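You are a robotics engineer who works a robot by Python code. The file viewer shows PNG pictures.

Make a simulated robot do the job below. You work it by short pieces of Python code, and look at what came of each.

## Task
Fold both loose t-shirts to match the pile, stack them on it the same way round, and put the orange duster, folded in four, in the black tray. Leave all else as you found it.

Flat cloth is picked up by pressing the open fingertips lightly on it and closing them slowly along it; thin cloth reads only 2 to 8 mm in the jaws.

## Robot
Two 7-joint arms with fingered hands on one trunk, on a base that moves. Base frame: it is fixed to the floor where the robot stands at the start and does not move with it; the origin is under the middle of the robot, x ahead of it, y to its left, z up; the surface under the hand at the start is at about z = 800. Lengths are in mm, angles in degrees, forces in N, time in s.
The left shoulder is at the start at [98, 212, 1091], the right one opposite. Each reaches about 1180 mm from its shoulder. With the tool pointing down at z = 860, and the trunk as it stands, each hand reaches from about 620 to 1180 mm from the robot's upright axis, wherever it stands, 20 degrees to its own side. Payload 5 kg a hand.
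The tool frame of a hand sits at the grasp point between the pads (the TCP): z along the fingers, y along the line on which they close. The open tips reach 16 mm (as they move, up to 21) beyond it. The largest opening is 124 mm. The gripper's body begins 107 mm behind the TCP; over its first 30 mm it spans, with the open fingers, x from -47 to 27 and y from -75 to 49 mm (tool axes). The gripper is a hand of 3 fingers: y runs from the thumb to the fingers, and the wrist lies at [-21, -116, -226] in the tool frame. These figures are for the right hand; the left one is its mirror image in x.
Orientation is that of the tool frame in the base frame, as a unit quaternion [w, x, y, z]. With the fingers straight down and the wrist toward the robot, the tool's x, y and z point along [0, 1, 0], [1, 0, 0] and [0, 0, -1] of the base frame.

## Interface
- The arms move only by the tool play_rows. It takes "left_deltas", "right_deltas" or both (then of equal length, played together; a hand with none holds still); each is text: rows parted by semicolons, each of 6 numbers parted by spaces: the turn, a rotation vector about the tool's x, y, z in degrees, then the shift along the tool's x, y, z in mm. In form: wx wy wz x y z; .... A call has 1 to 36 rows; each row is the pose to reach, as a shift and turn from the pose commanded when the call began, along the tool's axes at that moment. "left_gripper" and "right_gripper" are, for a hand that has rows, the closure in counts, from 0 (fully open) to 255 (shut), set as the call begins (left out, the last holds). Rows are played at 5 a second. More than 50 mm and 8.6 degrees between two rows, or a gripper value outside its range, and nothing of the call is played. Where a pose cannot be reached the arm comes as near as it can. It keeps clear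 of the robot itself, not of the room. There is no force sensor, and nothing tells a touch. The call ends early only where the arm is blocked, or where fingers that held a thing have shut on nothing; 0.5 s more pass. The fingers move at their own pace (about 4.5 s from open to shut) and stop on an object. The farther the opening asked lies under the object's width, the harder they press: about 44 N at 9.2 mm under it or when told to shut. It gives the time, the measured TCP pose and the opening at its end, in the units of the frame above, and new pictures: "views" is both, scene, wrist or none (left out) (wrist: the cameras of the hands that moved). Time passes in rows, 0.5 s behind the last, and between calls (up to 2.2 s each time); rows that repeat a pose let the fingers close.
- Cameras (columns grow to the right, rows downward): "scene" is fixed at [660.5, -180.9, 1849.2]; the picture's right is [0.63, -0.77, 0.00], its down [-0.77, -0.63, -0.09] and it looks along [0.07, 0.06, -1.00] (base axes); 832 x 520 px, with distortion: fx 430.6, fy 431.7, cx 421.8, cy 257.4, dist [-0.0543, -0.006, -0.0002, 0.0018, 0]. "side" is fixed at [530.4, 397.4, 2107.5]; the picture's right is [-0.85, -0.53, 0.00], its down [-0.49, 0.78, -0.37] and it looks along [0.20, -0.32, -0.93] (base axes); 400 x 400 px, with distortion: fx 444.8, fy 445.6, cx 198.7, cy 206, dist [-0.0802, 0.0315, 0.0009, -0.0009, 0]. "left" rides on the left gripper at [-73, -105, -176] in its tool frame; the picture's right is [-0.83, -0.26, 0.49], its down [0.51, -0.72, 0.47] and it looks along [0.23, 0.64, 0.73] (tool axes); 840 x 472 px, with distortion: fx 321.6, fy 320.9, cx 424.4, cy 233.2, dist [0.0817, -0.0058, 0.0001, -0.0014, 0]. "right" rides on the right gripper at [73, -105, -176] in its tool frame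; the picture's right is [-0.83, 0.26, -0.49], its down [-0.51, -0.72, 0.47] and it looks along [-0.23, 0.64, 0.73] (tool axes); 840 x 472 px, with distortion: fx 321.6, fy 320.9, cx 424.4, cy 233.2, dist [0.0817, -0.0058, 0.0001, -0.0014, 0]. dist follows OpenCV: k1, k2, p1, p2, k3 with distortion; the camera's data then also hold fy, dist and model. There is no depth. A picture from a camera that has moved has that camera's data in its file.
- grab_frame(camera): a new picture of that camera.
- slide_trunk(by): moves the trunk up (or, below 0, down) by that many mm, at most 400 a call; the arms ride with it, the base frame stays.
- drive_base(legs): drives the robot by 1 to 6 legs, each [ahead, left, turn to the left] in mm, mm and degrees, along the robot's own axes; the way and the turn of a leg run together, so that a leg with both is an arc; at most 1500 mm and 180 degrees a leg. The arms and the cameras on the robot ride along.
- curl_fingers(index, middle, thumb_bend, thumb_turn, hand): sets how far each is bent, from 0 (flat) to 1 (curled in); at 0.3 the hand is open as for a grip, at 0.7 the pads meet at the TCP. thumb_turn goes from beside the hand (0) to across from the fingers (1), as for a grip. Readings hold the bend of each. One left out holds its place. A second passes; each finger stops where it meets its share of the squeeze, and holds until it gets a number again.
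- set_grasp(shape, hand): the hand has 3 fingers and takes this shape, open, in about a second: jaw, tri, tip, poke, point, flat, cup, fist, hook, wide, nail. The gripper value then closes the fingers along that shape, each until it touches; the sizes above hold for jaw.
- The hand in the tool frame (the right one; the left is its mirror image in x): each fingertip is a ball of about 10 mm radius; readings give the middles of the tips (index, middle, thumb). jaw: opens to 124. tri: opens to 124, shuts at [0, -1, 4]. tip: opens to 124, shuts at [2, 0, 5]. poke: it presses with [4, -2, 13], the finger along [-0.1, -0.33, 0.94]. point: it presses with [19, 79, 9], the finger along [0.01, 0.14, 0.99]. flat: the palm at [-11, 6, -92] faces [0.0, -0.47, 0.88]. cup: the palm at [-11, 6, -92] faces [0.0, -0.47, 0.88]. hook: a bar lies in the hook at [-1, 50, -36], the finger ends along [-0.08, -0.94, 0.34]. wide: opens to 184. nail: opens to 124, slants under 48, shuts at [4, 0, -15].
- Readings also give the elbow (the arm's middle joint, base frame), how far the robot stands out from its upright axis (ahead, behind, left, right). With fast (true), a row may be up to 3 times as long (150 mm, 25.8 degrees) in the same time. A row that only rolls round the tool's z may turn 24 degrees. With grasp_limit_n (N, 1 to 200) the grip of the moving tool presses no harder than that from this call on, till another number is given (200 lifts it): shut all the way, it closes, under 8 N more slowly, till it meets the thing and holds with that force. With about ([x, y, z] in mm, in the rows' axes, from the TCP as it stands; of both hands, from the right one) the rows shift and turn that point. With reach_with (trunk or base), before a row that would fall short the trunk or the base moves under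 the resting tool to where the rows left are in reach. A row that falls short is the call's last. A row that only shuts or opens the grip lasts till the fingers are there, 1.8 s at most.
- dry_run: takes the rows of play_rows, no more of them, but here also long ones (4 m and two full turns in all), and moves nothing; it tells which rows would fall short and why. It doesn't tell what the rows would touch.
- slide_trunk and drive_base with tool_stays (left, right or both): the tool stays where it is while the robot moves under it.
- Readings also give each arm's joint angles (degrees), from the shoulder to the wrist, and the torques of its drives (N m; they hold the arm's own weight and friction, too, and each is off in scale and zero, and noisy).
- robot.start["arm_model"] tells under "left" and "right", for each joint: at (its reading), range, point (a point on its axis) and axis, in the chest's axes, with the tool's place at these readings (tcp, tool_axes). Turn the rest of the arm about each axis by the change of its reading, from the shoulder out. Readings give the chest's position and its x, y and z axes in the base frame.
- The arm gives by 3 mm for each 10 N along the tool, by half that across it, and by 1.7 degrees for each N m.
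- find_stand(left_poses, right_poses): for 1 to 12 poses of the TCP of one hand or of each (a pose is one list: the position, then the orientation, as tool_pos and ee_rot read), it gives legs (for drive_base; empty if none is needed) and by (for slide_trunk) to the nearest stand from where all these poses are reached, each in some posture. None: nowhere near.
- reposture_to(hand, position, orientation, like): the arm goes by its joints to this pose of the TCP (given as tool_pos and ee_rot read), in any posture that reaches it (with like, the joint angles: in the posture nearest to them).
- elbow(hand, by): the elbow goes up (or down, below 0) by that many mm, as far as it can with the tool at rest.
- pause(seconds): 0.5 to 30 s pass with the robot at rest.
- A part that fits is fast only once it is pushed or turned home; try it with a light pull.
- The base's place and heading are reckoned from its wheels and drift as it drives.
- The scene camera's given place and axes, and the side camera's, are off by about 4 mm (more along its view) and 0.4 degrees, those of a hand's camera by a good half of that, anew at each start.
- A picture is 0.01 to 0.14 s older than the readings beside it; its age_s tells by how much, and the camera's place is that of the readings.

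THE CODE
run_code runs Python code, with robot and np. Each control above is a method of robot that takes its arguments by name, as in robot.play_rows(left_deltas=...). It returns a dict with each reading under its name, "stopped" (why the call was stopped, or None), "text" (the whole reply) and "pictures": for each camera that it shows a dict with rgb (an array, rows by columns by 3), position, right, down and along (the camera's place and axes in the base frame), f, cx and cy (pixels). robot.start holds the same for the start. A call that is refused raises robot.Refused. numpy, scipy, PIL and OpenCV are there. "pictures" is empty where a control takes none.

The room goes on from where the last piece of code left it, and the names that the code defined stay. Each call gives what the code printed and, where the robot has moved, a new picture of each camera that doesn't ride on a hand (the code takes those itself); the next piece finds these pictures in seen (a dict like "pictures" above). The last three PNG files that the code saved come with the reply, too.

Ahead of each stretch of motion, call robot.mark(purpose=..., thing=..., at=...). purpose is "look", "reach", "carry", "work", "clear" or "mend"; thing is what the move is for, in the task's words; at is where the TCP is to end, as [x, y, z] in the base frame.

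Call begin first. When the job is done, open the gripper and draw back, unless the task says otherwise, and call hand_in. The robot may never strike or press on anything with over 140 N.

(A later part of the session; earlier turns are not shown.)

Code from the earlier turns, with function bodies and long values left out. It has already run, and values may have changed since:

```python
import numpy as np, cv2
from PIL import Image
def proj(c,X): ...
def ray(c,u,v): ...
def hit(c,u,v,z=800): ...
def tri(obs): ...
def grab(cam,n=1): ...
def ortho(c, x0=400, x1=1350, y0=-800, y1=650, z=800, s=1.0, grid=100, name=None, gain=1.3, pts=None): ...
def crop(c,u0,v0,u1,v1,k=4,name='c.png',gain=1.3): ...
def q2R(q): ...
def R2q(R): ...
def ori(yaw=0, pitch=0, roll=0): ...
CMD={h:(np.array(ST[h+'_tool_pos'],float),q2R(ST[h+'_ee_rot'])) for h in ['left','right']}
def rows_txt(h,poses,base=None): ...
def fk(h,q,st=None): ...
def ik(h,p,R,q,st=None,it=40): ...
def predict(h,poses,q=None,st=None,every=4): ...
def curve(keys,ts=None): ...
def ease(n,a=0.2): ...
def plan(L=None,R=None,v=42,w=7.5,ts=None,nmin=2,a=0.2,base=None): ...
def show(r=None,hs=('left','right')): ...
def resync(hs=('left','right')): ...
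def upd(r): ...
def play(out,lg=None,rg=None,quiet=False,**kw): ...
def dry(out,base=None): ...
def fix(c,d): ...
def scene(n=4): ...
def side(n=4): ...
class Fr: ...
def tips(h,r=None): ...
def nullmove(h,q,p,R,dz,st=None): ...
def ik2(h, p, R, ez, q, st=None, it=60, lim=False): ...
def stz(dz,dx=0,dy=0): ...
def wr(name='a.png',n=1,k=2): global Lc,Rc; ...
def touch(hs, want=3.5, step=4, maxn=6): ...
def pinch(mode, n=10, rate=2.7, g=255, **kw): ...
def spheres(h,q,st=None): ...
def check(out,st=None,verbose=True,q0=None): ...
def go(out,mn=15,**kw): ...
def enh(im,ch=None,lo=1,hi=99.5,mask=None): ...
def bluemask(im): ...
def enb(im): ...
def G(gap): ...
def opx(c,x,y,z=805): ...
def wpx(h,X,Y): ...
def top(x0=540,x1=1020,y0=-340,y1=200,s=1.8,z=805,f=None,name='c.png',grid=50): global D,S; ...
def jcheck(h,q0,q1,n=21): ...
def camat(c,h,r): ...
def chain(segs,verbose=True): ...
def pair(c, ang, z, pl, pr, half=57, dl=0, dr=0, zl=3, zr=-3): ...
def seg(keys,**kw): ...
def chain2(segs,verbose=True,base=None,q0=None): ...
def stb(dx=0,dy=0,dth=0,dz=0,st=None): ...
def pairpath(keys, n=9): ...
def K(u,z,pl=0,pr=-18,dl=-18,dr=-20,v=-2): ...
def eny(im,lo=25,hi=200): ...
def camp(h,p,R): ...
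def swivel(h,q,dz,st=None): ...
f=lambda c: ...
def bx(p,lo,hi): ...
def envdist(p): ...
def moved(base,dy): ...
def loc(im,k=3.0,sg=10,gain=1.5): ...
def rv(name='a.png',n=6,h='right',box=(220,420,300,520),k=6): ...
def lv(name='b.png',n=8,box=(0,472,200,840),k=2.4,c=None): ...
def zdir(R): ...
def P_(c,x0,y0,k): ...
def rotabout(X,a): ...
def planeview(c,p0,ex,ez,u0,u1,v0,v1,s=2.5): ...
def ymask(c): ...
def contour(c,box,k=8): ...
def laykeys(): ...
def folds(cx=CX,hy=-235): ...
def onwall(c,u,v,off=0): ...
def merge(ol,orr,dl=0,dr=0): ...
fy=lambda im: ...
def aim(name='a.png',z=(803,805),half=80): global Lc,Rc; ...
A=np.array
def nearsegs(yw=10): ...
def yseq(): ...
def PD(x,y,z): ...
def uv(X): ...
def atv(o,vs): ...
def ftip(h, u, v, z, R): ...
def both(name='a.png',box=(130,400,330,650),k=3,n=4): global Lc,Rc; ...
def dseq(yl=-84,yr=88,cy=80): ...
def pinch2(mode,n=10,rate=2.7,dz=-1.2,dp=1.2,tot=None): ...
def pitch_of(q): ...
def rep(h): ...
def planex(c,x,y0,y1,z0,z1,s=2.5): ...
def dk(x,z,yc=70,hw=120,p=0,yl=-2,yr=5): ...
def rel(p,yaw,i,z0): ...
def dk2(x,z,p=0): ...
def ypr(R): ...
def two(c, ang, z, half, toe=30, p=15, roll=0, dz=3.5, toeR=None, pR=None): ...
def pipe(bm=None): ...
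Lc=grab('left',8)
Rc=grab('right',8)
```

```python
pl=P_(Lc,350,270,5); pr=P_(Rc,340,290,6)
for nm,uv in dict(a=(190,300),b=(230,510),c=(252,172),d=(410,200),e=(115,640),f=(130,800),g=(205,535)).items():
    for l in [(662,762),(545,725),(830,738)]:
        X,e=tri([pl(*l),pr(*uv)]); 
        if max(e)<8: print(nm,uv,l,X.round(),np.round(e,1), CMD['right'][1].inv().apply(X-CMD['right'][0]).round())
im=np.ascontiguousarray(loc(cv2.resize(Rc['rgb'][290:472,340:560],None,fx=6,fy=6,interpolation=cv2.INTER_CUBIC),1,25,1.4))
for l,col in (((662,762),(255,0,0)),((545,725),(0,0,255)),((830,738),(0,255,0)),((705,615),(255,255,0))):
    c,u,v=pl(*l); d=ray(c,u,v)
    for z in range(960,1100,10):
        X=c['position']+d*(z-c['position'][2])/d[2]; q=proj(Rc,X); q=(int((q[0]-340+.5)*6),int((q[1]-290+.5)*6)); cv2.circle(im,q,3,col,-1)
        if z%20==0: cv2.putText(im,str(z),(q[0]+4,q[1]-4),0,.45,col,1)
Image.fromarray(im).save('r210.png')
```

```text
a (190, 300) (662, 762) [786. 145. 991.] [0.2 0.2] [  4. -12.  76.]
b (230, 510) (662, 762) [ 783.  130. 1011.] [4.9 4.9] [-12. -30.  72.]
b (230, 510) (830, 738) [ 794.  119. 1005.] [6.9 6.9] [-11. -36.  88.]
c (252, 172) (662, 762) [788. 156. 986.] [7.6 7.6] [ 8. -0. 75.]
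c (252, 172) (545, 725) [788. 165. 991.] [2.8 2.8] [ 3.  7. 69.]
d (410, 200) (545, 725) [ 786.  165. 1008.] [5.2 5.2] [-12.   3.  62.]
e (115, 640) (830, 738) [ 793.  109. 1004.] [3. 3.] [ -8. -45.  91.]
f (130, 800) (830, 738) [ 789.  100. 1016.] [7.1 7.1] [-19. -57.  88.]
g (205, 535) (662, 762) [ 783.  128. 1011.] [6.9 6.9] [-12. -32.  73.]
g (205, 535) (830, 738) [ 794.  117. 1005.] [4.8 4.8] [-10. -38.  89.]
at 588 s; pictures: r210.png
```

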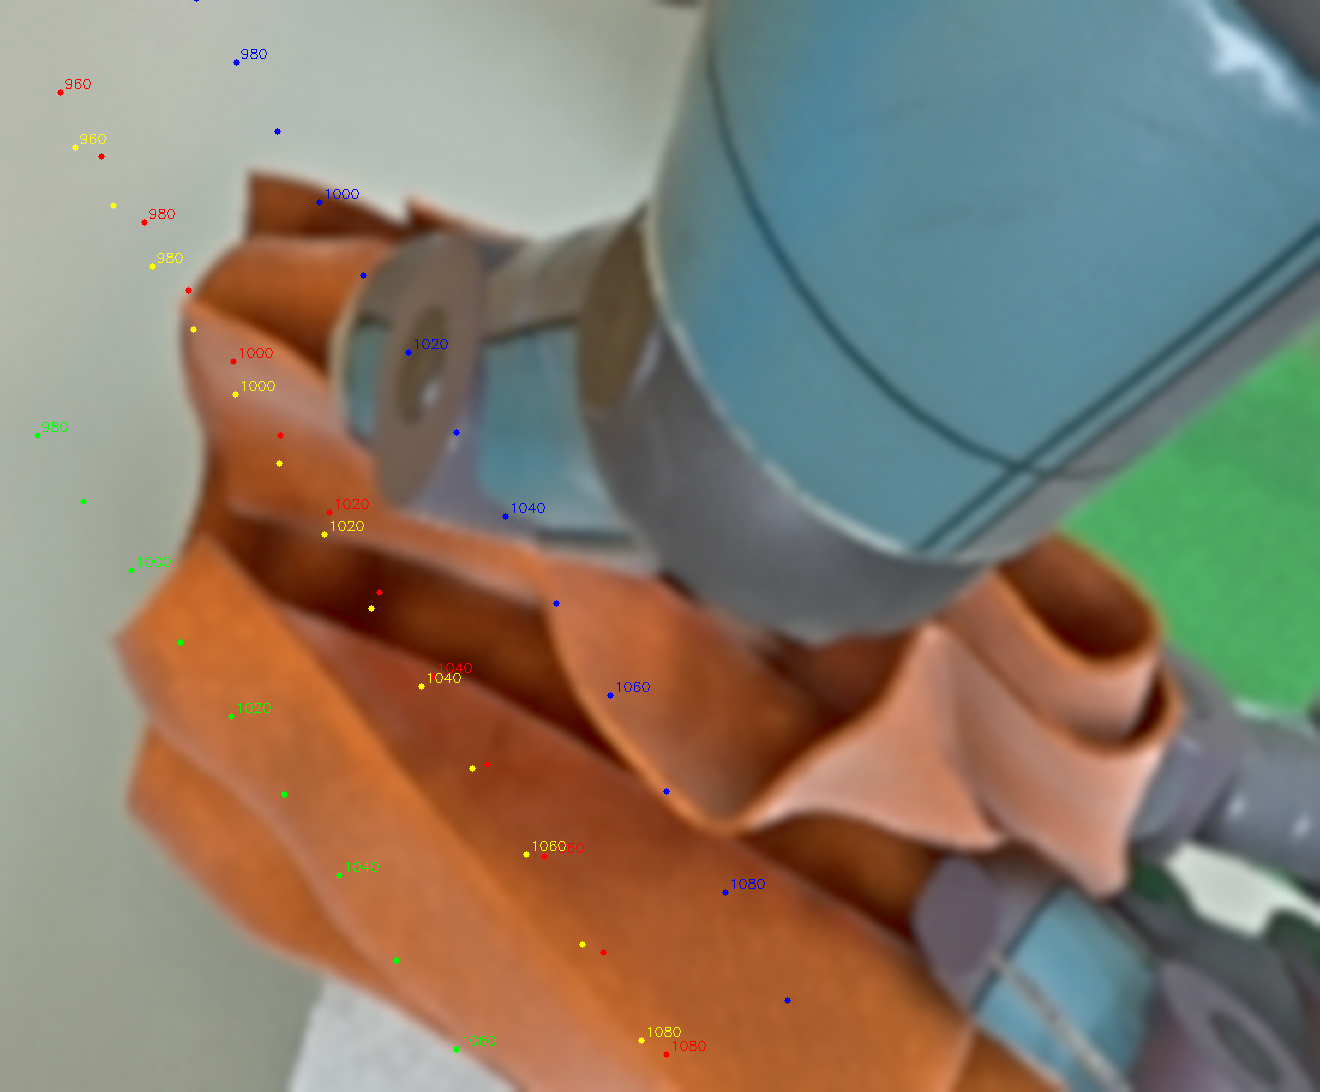

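```python
def onray(l,z):
    c,u,v=pl(*l); d=ray(c,u,v); return c['position']+d*(z-c['position'][2])/d[2]
T=lambda X,h='right':CMD[h][1].inv().apply(X-CMD[h][0]).round()
for l,z in (((662,762),991),((545,735),1042),((545,735),1030),((705,615),991),((685,690),991),((830,738),1003),((530,700),1000),((330,665),1000),((330,665),1020),((420,380),1085)):
    X=onray(l,z); q=proj(Rc,X); print(l,z,X.round(),T(X),((q-[340,290]+.5)*6).round())
# R features: possible depths
for uv in ((250,240),(252,172),(410,200),(230,510)):
    c,u,v=pr(*uv); d=ray(c,u,v)
    for x in (790,805,820,840):
        X=c['position']+d*(x-c['position'][0])/d[0]; print(uv,X.round(),T(X),((proj(Lc,X)-[350,270]+.5)*5).round())
```

```text
(662, 762) 991 [786. 146. 991.] [  4. -11.  76.] [193. 298.]
(545, 735) 1042 [ 780.  140. 1042.] [-40. -28.  55.] [515. 536.]
(545, 735) 1030 [ 781.  147. 1030.] [-30. -19.  58.] [455. 435.]
(705, 615) 991 [810. 141. 991.] [-4. -8. 98.] [198. 336.]
(685, 690) 991 [798. 143. 991.] [  0. -10.  87.] [194. 319.]
(830, 738) 1003 [ 793.  112. 1003.] [ -8. -42.  91.] [146. 592.]
(530, 700) 1000 [ 790.  168. 1000.] [-6.  9. 68.] [334. 179.]
(330, 665) 1000 [ 789.  212. 1000.] [-7. 49. 50.] [ 482. -102.]
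(330, 665) 1020 [ 786.  197. 1020.] [-24.  31.  46.] [560.  48.]
(420, 380) 1085 [ 815.  146. 1085.] [-94. -17.  69.] [804. 633.]
(250, 240) [790. 155. 994.] [ 0. -2. 75.] [608. 723.]
(250, 240) [805. 156. 992.] [-4.  4. 88.] [625. 631.]
(250, 240) [820. 156. 990.] [ -8.  10. 102.] [642. 546.]
(250, 240) [840. 156. 987.] [-13.  17. 120.] [662. 442.]
(252, 172) [790. 163. 989.] [ 4.  6. 73.] [579. 720.]
(252, 172) [805. 164. 987.] [-0. 13. 86.] [596. 631.]
(252, 172) [820. 164. 985.] [ -4.  19. 100.] [611. 548.]
(252, 172) [840. 165. 982.] [ -9.  27. 118.] [630. 446.]
(410, 200) [ 790.  170. 1011.] [-16.   9.  63.] [490. 680.]
(410, 200) [ 805.  171. 1010.] [-21.  15.  76.] [506. 588.]
(410, 200) [ 820.  172. 1009.] [-26.  21.  89.] [521. 502.]
(410, 200) [ 840.  173. 1007.] [-32.  29. 106.] [539. 396.]
(230, 510) [ 790.  125. 1008.] [-12. -32.  81.] [735. 737.]
(230, 510) [ 805.  124. 1007.] [-17. -28.  95.] [757. 636.]
(230, 510) [ 820.  123. 1006.] [-21. -24. 109.] [777. 543.]
(230, 510) [ 840.  121. 1004.] [-27. -18. 127.] [803. 427.]
at 588 s; pictures: none, as the robot has not moved
```

```python
p,R=CMD['right']; tgt=p+R.apply([-7,-16,75.])
robot.mark(purpose='reach',thing='orange duster',at=[float(v) for v in tgt.round()])
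go(plan(R=[(p+R.apply([-5,-15,35.]),R),(tgt,R)],v=18),rg=G(28))
Lc=grab('left',6);Rc=grab('right',6)
Image.fromarray(loc(cv2.resize(Lc['rgb'][290:470,350:580],None,fx=5,fy=5,interpolation=cv2.INTER_CUBIC),1,25,1.4)).save('l211.png')
Image.fromarray(loc(cv2.resize(Rc['rgb'][220:420,320:540],None,fx=5,fy=5,interpolation=cv2.INTER_CUBIC),1,25,1.4)).save('r211.png')
```

```text
clear: [('right jlim4', (68, 0)), ('Lwrist-Rfore', (105, 0)), ('right palm-pile', (118, 5)), ('Lpalm-Rpalm', (128, 5)), ('Lwrist-Rwrist', (129, 5))]
  end right [ 121.   31. -110.  121.   10.  -66.   14.] elb [ 499. -296. 1254.]
t 590.1 rows 6
right pos [ 788.5  141.5 1002. ] err [ 0.4 -0.5 -0.6] rerr [-0.   0.2  0. ] gap 28.0 elb [ 498. -298. 1250.]
   tips [[7.3, 23.0, 4.5], [-15.9, 24.0, 4.8], [-0.2, -24.1, 3.4]] z [ 989.7 1010.9 1005.2] q [ 120.   32. -110.  121.    9.  -66.   13.] tq [39.87, -1.9, 14.9, -1.25, -1.36, -0.5, 0.18]
at 590 s; pictures: scene, side, l211.png, r211.png
```

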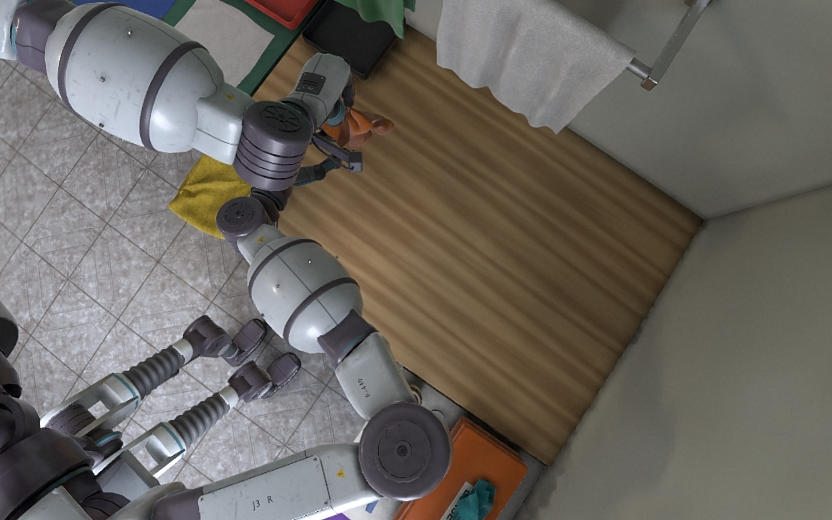

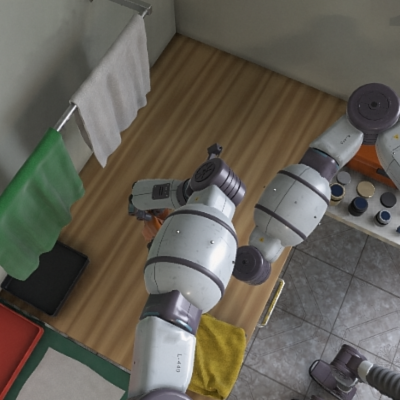

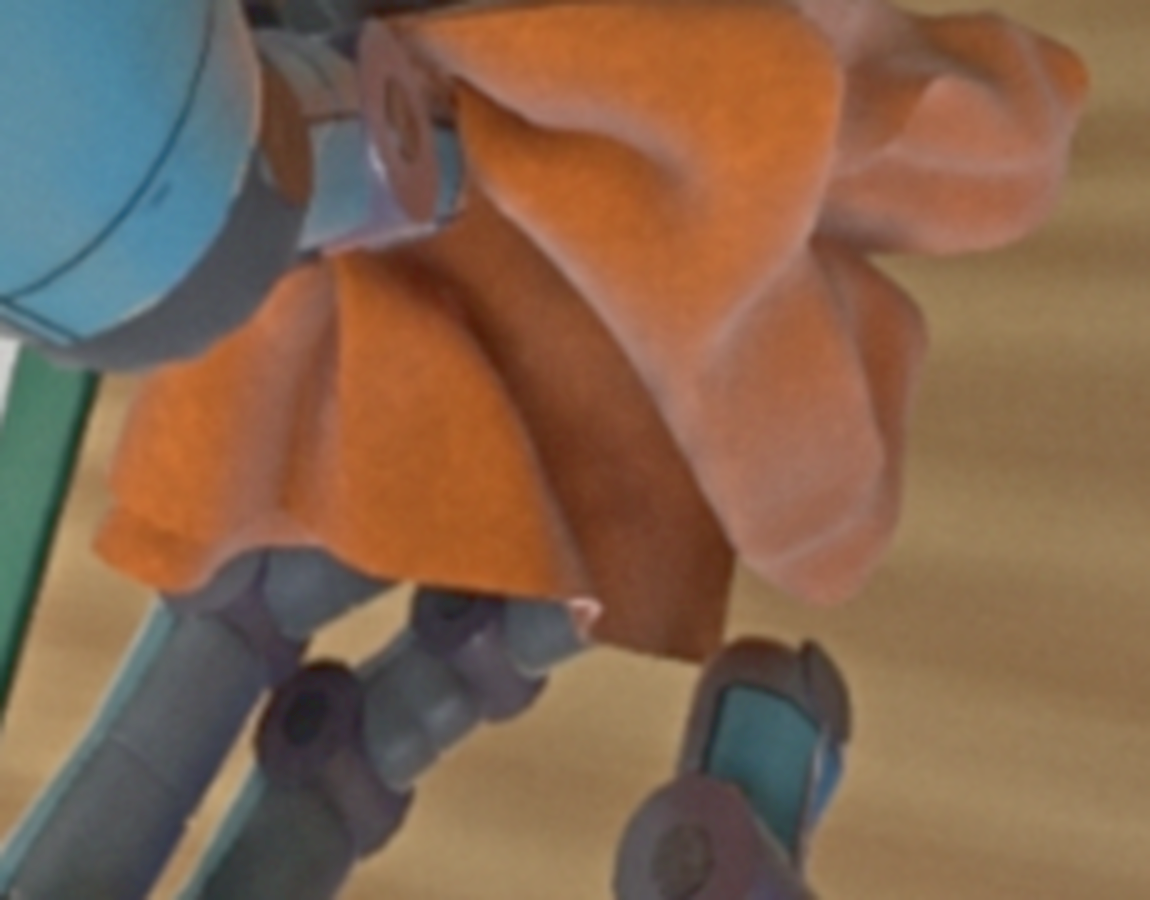

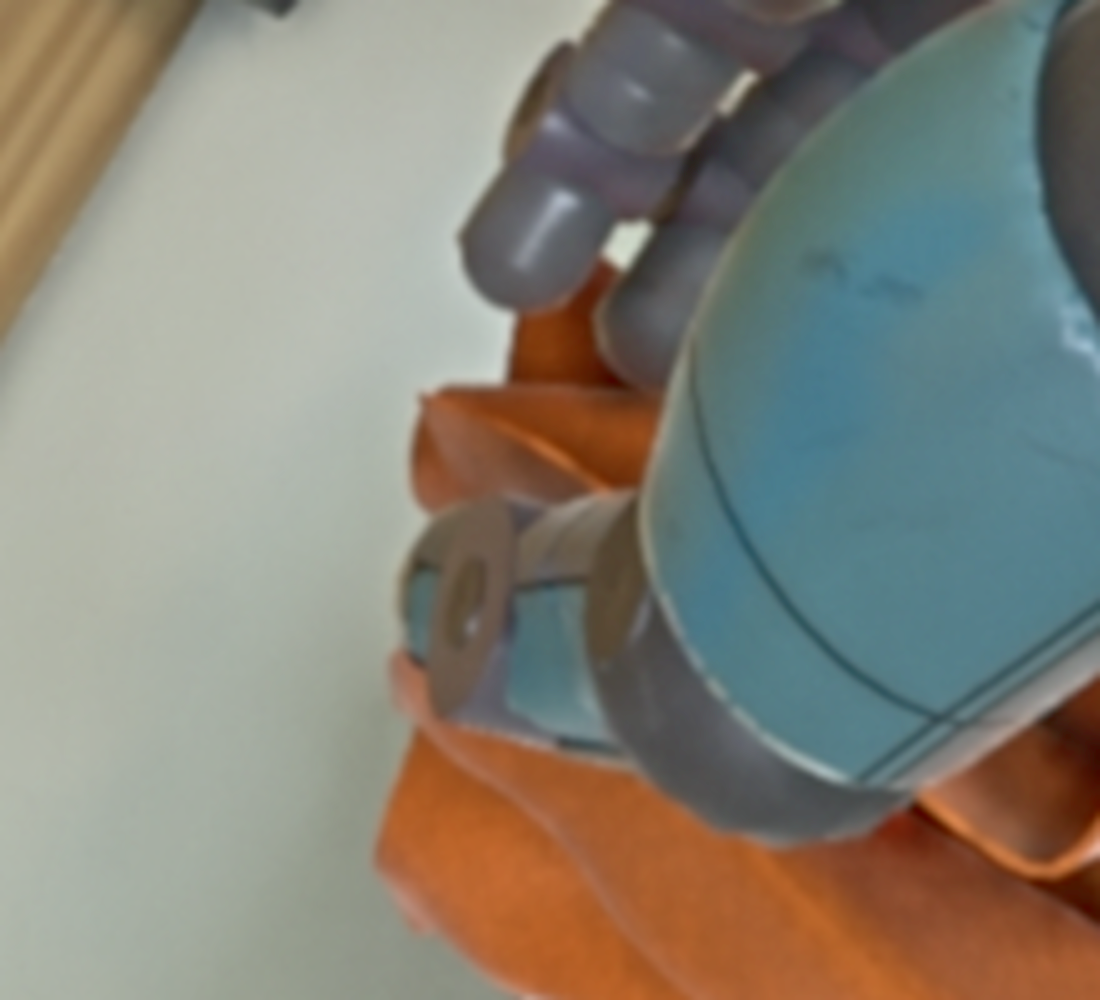

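```python
pl=P_(Lc,350,290,5); pr=P_(Rc,320,220,5)
X,e=tri([pl(705,661),pr(424,397)]); print(X.round(),e,T(X))
for nm,t in zip('imt',tips('right')): print(nm,t.round(),((proj(Lc,t)-[350,290]+.5)*5).round(),((proj(Rc,t)-[320,220]+.5)*5).round())
for l,z in (((590,640),1030),((590,640),1040),((590,640),1015),((732,550),991)):
    X=onray(l,z); q=proj(Rc,X); print(l,z,X.round(),T(X),((q-[320,220]+.5)*5).round())
```

```text
[788. 136. 990.] [np.float64(1.4046441142303885), np.float64(1.4046441142304698)] [12. -3.  7.]
i [797. 161. 990.] [595. 575.] [516. 246.]
m [ 807.  162. 1011.] [543. 481.] [649. 318.]
t [ 783.  118. 1005.] [780. 702.] [470. 576.]
(590, 640) 1030 [ 782.  138. 1030.] [-23. -10. -13.] [723. 518.]
(590, 640) 1040 [ 781.  133. 1040.] [-32. -17. -15.] [781. 598.]
(590, 640) 1015 [ 784.  146. 1015.] [-10.   0.  -9.] [640. 406.]
(732, 550) 991 [805. 135. 991.] [ 5.  1. 22.] [439. 424.]
at 590 s; pictures: none, as the robot has not moved
```

```python
p,R=CMD['right']
robot.mark(purpose='reach',thing='orange duster',at=[float(v) for v in (p+R.apply([-1,-3,8.])).round()])
play({'right':[(p+R.apply(A([-1,-3,8.])*min(1,(i+1)/2)),R) for i in range(8)]},rg=255)
Lc=grab('left',6);Rc=grab('right',6)
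Image.fromarray(np.hstack([loc(cv2.resize(Lc['rgb'][290:470,370:560],None,fx=5,fy=5,interpolation=cv2.INTER_CUBIC),1,25,1.4),loc(cv2.resize(Rc['rgb'][220:400,340:520],None,fx=5,fy=5,interpolation=cv2.INTER_CUBIC),1,25,1.4)])).save('b212.png')
```

```text
t 592.5 rows 8
right pos [ 795.3  136.  1000.6] err [ 0.9 -0.3 -0.8] rerr [-0.   0.2  0.2] gap 0.0 elb [ 496. -301. 1254.]
   tips [[9.8, 2.1, 4.7], [-16.5, -0.4, 4.0], [-1.3, -7.6, 3.8]] z [ 989.6 1014.6 1001.8] q [ 120.   32. -110.  120.    9.  -64.   14.] tq [39.5, -2.61, 14.54, -1.59, -1.31, -0.56, 0.08]
at 593 s; pictures: scene, side, b212.png
```

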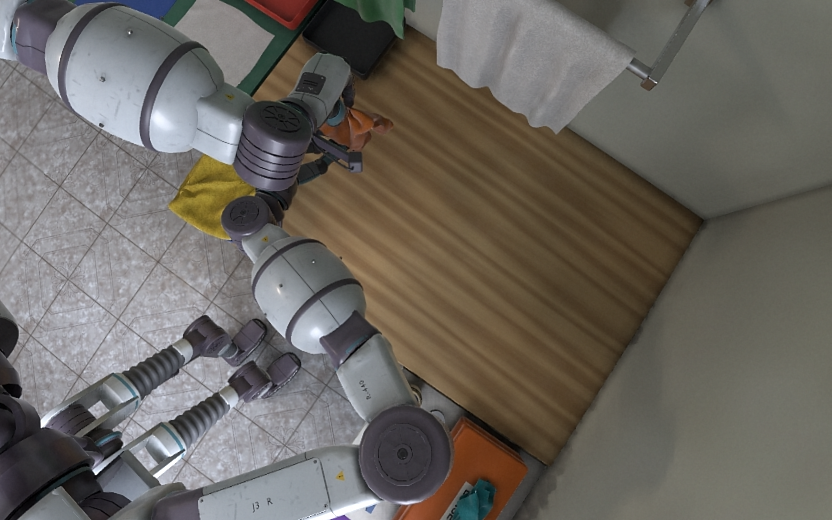

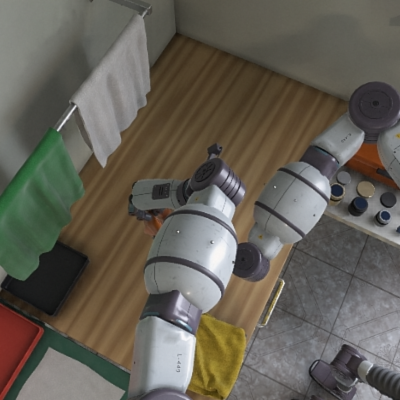

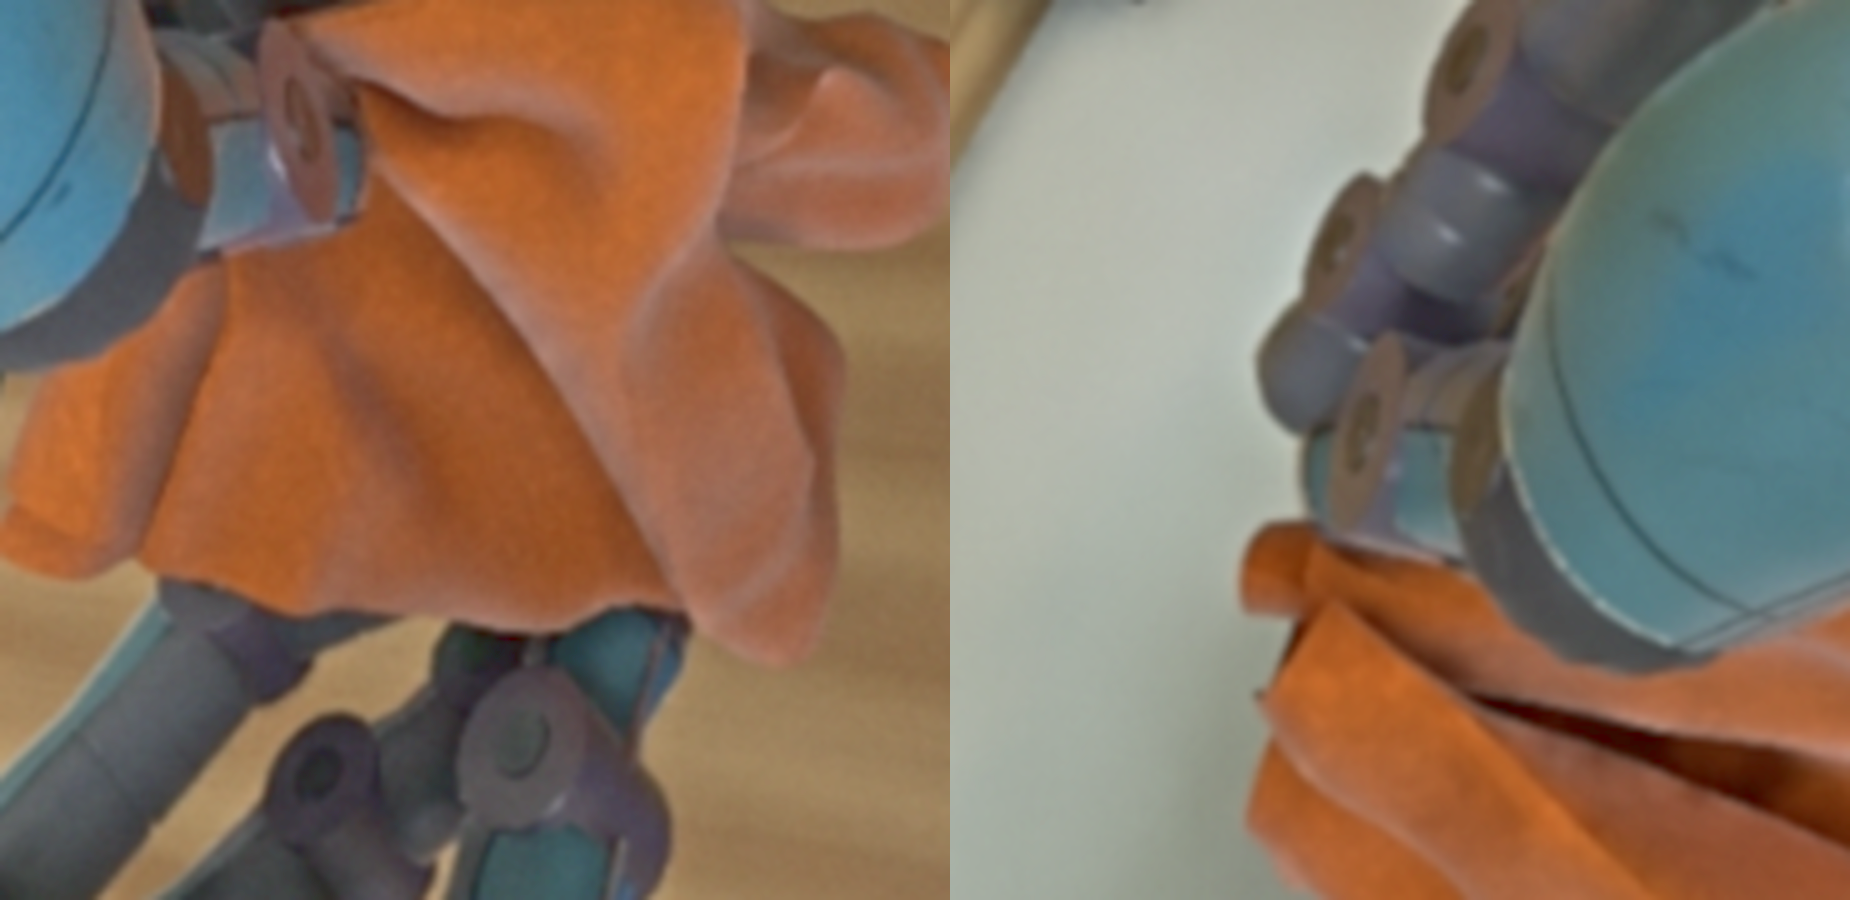

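```python
p,R=CMD['right']
robot.mark(purpose='mend',thing='orange duster',at=[745,155,975])
go(plan(R=[(A([748,152,975.]),ori(75,-10,-90))],v=14,nmin=6),rg=G(28))
Lc=grab('left',8);Rc=grab('right',8)
Image.fromarray(loc(cv2.resize(Lc['rgb'][290:470,350:580],None,fx=5,fy=5,interpolation=cv2.INTER_CUBIC),1,25,1.4)).save('l213.png')
Image.fromarray(loc(cv2.resize(Rc['rgb'][252:472,350:600],None,fx=5,fy=5,interpolation=cv2.INTER_CUBIC),1,25,1.4)).save('r213.png')
```

```text
clear: [('right palm-pile', (60, 5)), ('right jlim4', (79, 5)), ('right cam-table', (94, 5)), ('right wrist-pile', (114, 5)), ('Lwrist-Rfore', (116, 0))]
  end right [ 113.   32. -118.  124.  -22.  -71.   14.] elb [ 493. -301. 1196.]
t 594.9 rows 6
right pos [748.4 151.8 974.7] err [ 0.4 -0.2 -0.3] rerr [-0.1  0.3  0.2] gap 26.9 elb [ 492. -303. 1195.]
   tips [[8.1, 23.4, 5.8], [-14.5, 23.5, 5.4], [-0.4, -24.3, 4.6]] z [962.7 985.  979.2] q [ 113.   32. -118.  124.  -22.  -71.   14.] tq [36.19, -1.53, 12.78, 1.42, -1.44, -0.97, 0.07]
at 596 s; pictures: scene, side, l213.png, r213.png
```

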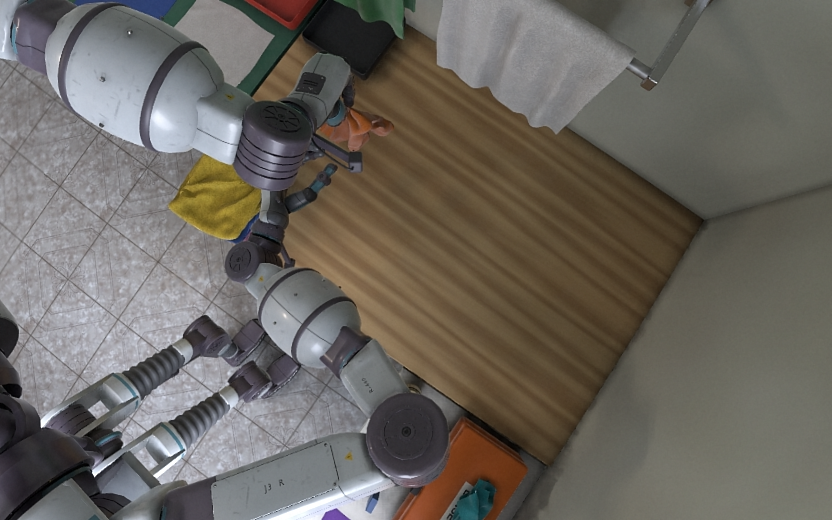

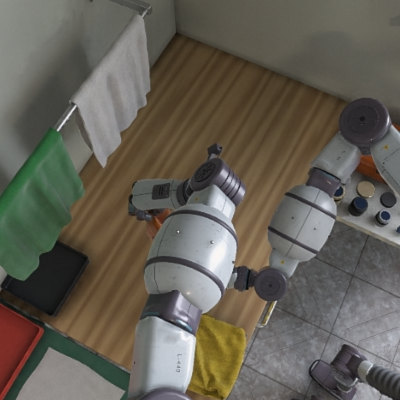

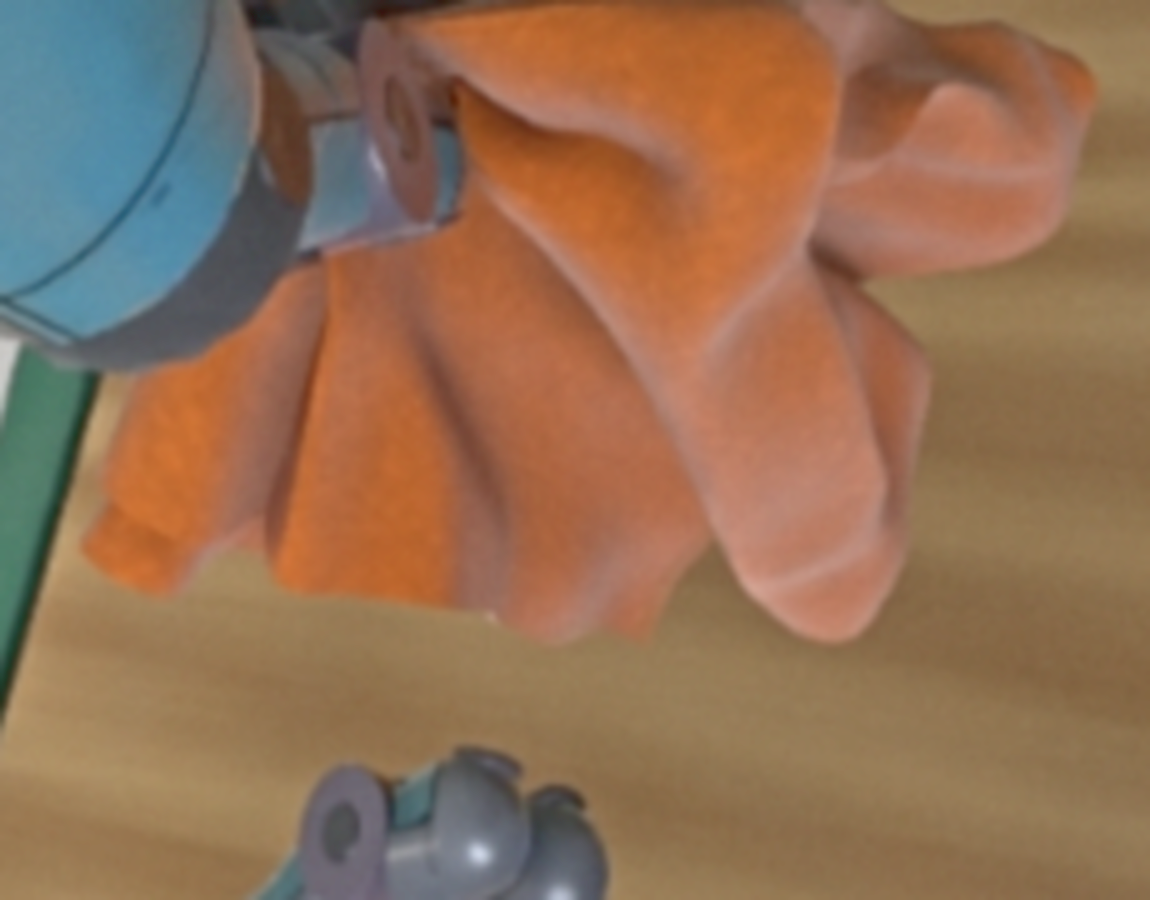

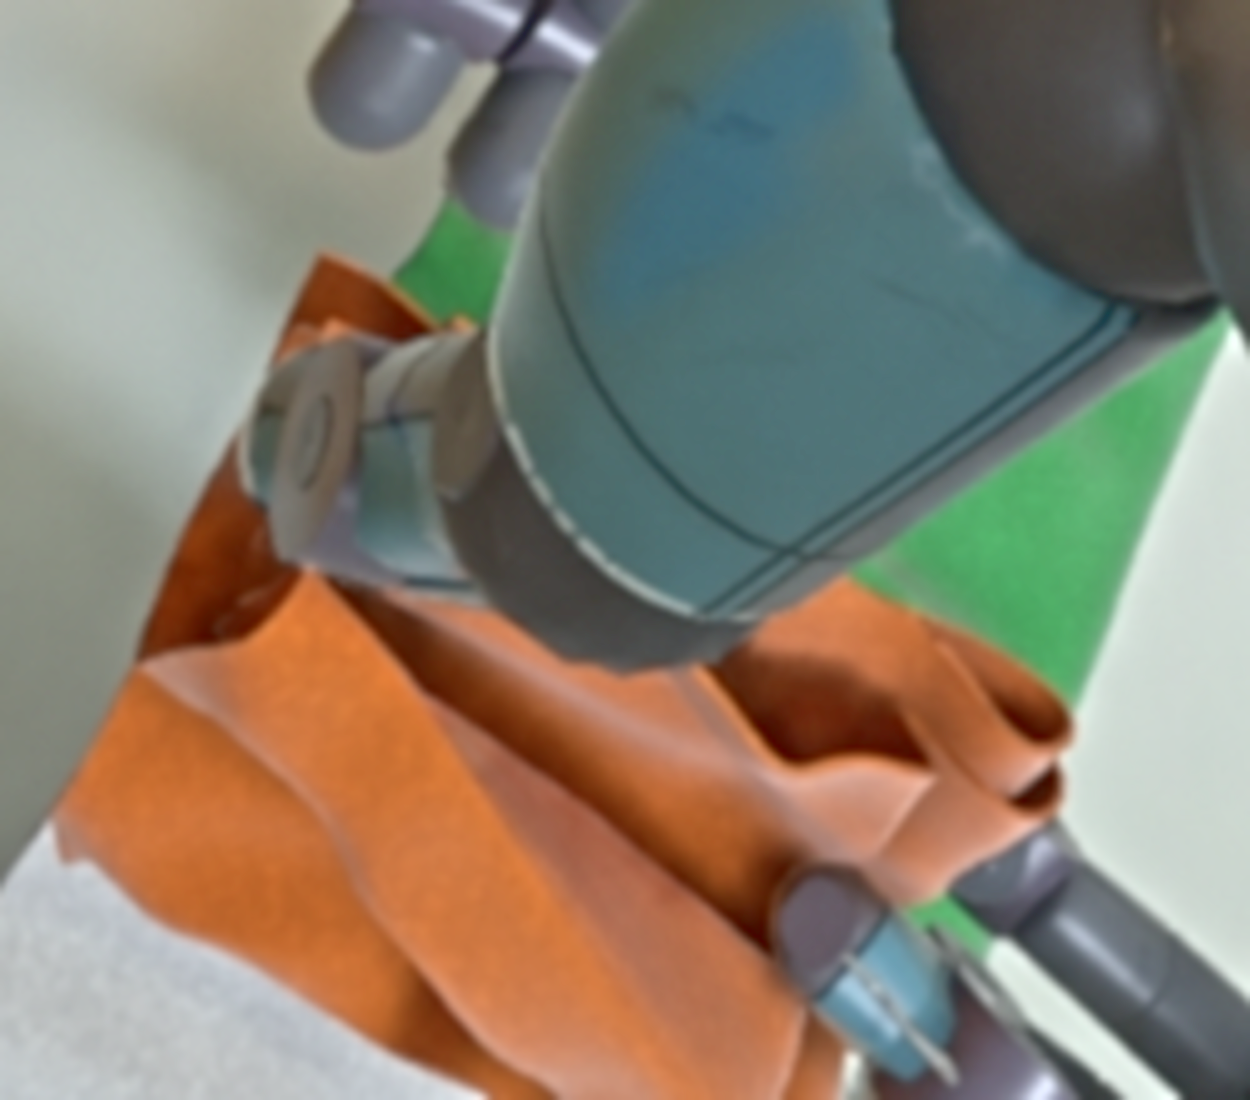

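```python
pl=P_(Lc,350,290,5); pr=P_(Rc,350,252,5)
for l,r in (((835,641),(140,665)),((760,595),(310,570)),((905,540),(225,640)),((1095,85),(65,860)),((885,490),(310,800)),((835,641),(310,570))):
    X,e=tri([pl(*l),pr(*r)]); print(l,r,X.round(),np.round(e,1),T(X))
im=np.ascontiguousarray(loc(cv2.resize(Rc['rgb'][252:472,350:600],None,fx=5,fy=5,interpolation=cv2.INTER_CUBIC),1,25,1.4))
for l,col in (((835,641),(255,0,0)),((750,590),(0,0,255)),((885,500),(0,255,0)),((930,380),(255,255,0)),((810,250),(255,0,255)),((645,638),(0,255,255))):
    c,u,v=pl(*l); d=ray(c,u,v)
    for z in range(960,1120,10):
        X=c['position']+d*(z-c['position'][2])/d[2]; q=proj(Rc,X); q=(int((q[0]-350+.5)*5),int((q[1]-252+.5)*5)); cv2.circle(im,q,3,col,-1)
        if z%20==0: cv2.putText(im,str(z),(q[0]+4,q[1]-4),0,.45,col,1)
Image.fromarray(im).save('r214.png')
S=scene(); u,v=proj(S,A([820,100,1040.])).astype(int)
Image.fromarray(loc(cv2.resize(S['rgb'][v-50:v+50,u-60:u+60],None,fx=8,fy=8,interpolation=cv2.INTER_CUBIC),1,25,1.4)).save('s214.png'); print(u-60,v-50)
```

```text
(835, 641) (140, 665) [796. 105. 993.] [9.2 9.2] [-12. -36.  58.]
(760, 595) (310, 570) [ 797.  121. 1006.] [1.4 1.4] [-27. -22.  55.]
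(905, 540) (225, 640) [ 809.  104. 1002.] [2.5 2.5] [-22. -35.  72.]
(1095, 85) (65, 860) [ 880.   69. 1020.] [0.4 0.4] [-36. -53. 149.]
(885, 490) (310, 800) [ 810.   96. 1027.] [0. 0.] [-45. -47.  75.]
(835, 641) (310, 570) [ 793.  115. 1002.] [4. 4.] [-23. -28.  53.]
299 88
at 596 s; pictures: r214.png, s214.png
```

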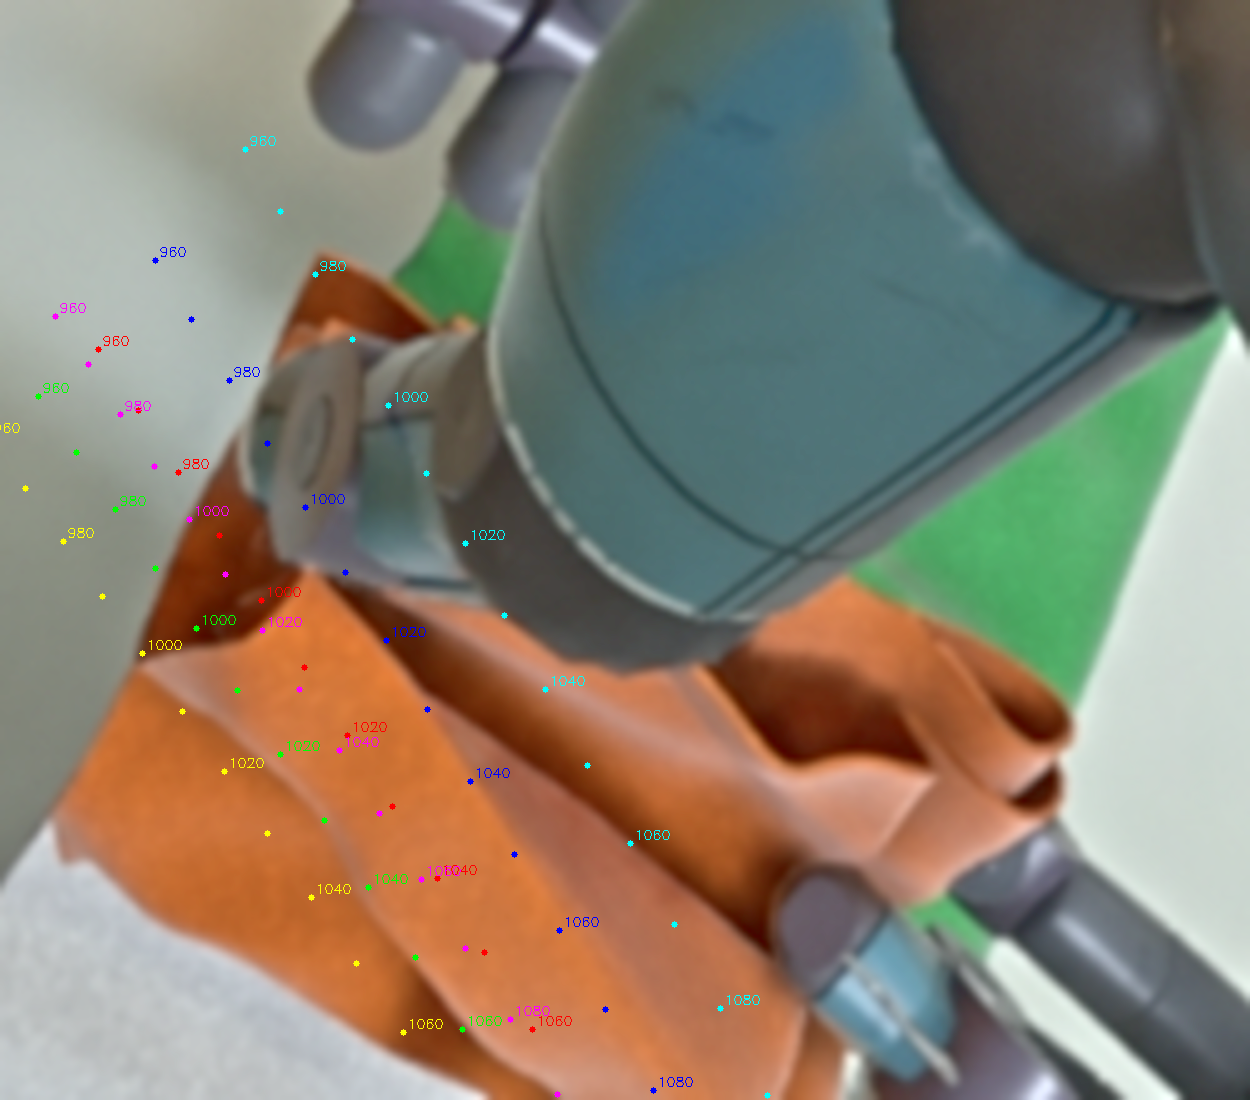

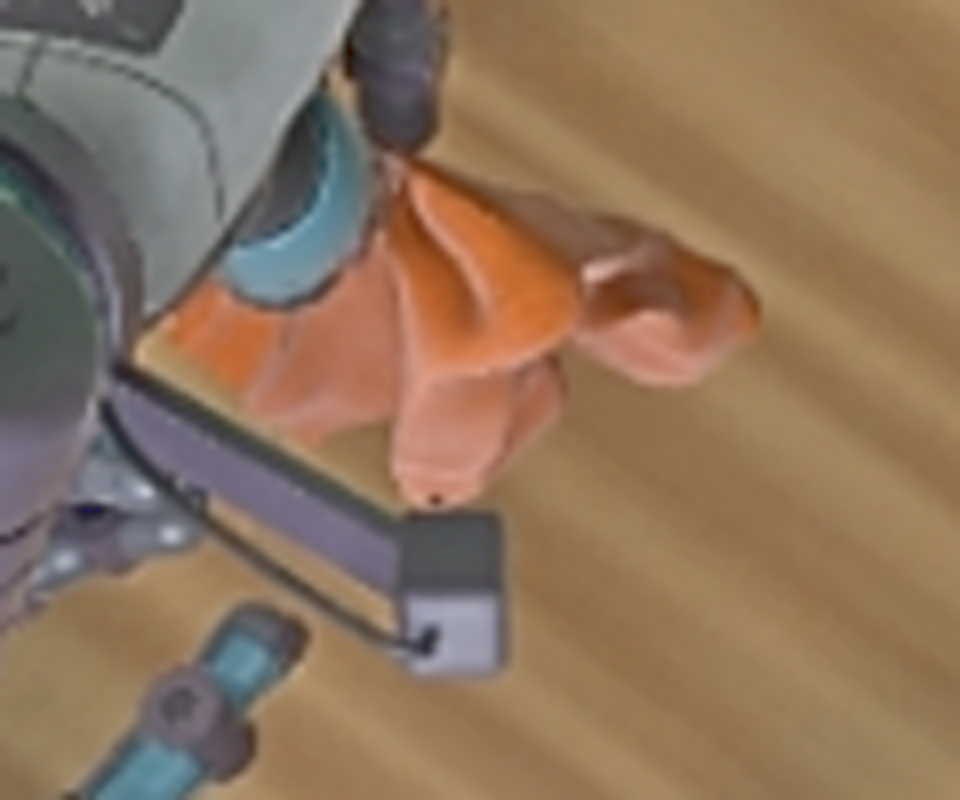

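```python
R=ori(88,-5,-85); print(zdir(R).round(2))
robot.mark(purpose='reach',thing='orange duster',at=[812,109,1013])
go(plan(R=[(A([765,112,1008.]),R),(A([812,109,1013.]),R)],v=18),rg=G(32))
Lc=grab('left',6);Rc=grab('right',6)
Image.fromarray(np.hstack([loc(cv2.resize(Lc['rgb'][280:470,410:600],None,fx=5,fy=5,interpolation=cv2.INTER_CUBIC),1,25,1.4),loc(cv2.resize(Rc['rgb'][220:410,340:520],None,fx=5,fy=5,interpolation=cv2.INTER_CUBIC),1,25,1.4)])).save('b215.png')
```

```text
[ 1.   -0.04 -0.09]
clear: [('right jlim4', (71, 2)), ('right palm-pile', (71, 0)), ('right elbow-rrail', (86, 5)), ('right cam-table', (100, 0)), ('right wrist-pile', (129, 0))]
  end right [ 119.   43. -116.  119.  -27.  -41.   25.] elb [ 439. -375. 1238.]
t 598.4 rows 9
right pos [ 812.9  108.5 1012.7] err [ 0.9 -0.5 -0.3] rerr [ 0.1  0.  -0.4] gap 29.7 elb [ 439. -375. 1238.]
   tips [[9.7, 24.9, 4.9], [-15.0, 26.5, 5.8], [-0.6, -27.3, 4.2]] z [1000.3 1024.6 1015.5] q [ 119.   43. -116.  119.  -27.  -40.   25.] tq [38.09, -2.48, 14.19, -0.11, -0.86, -1.27, 0.13]
at 599 s; pictures: scene, side, b215.png
```

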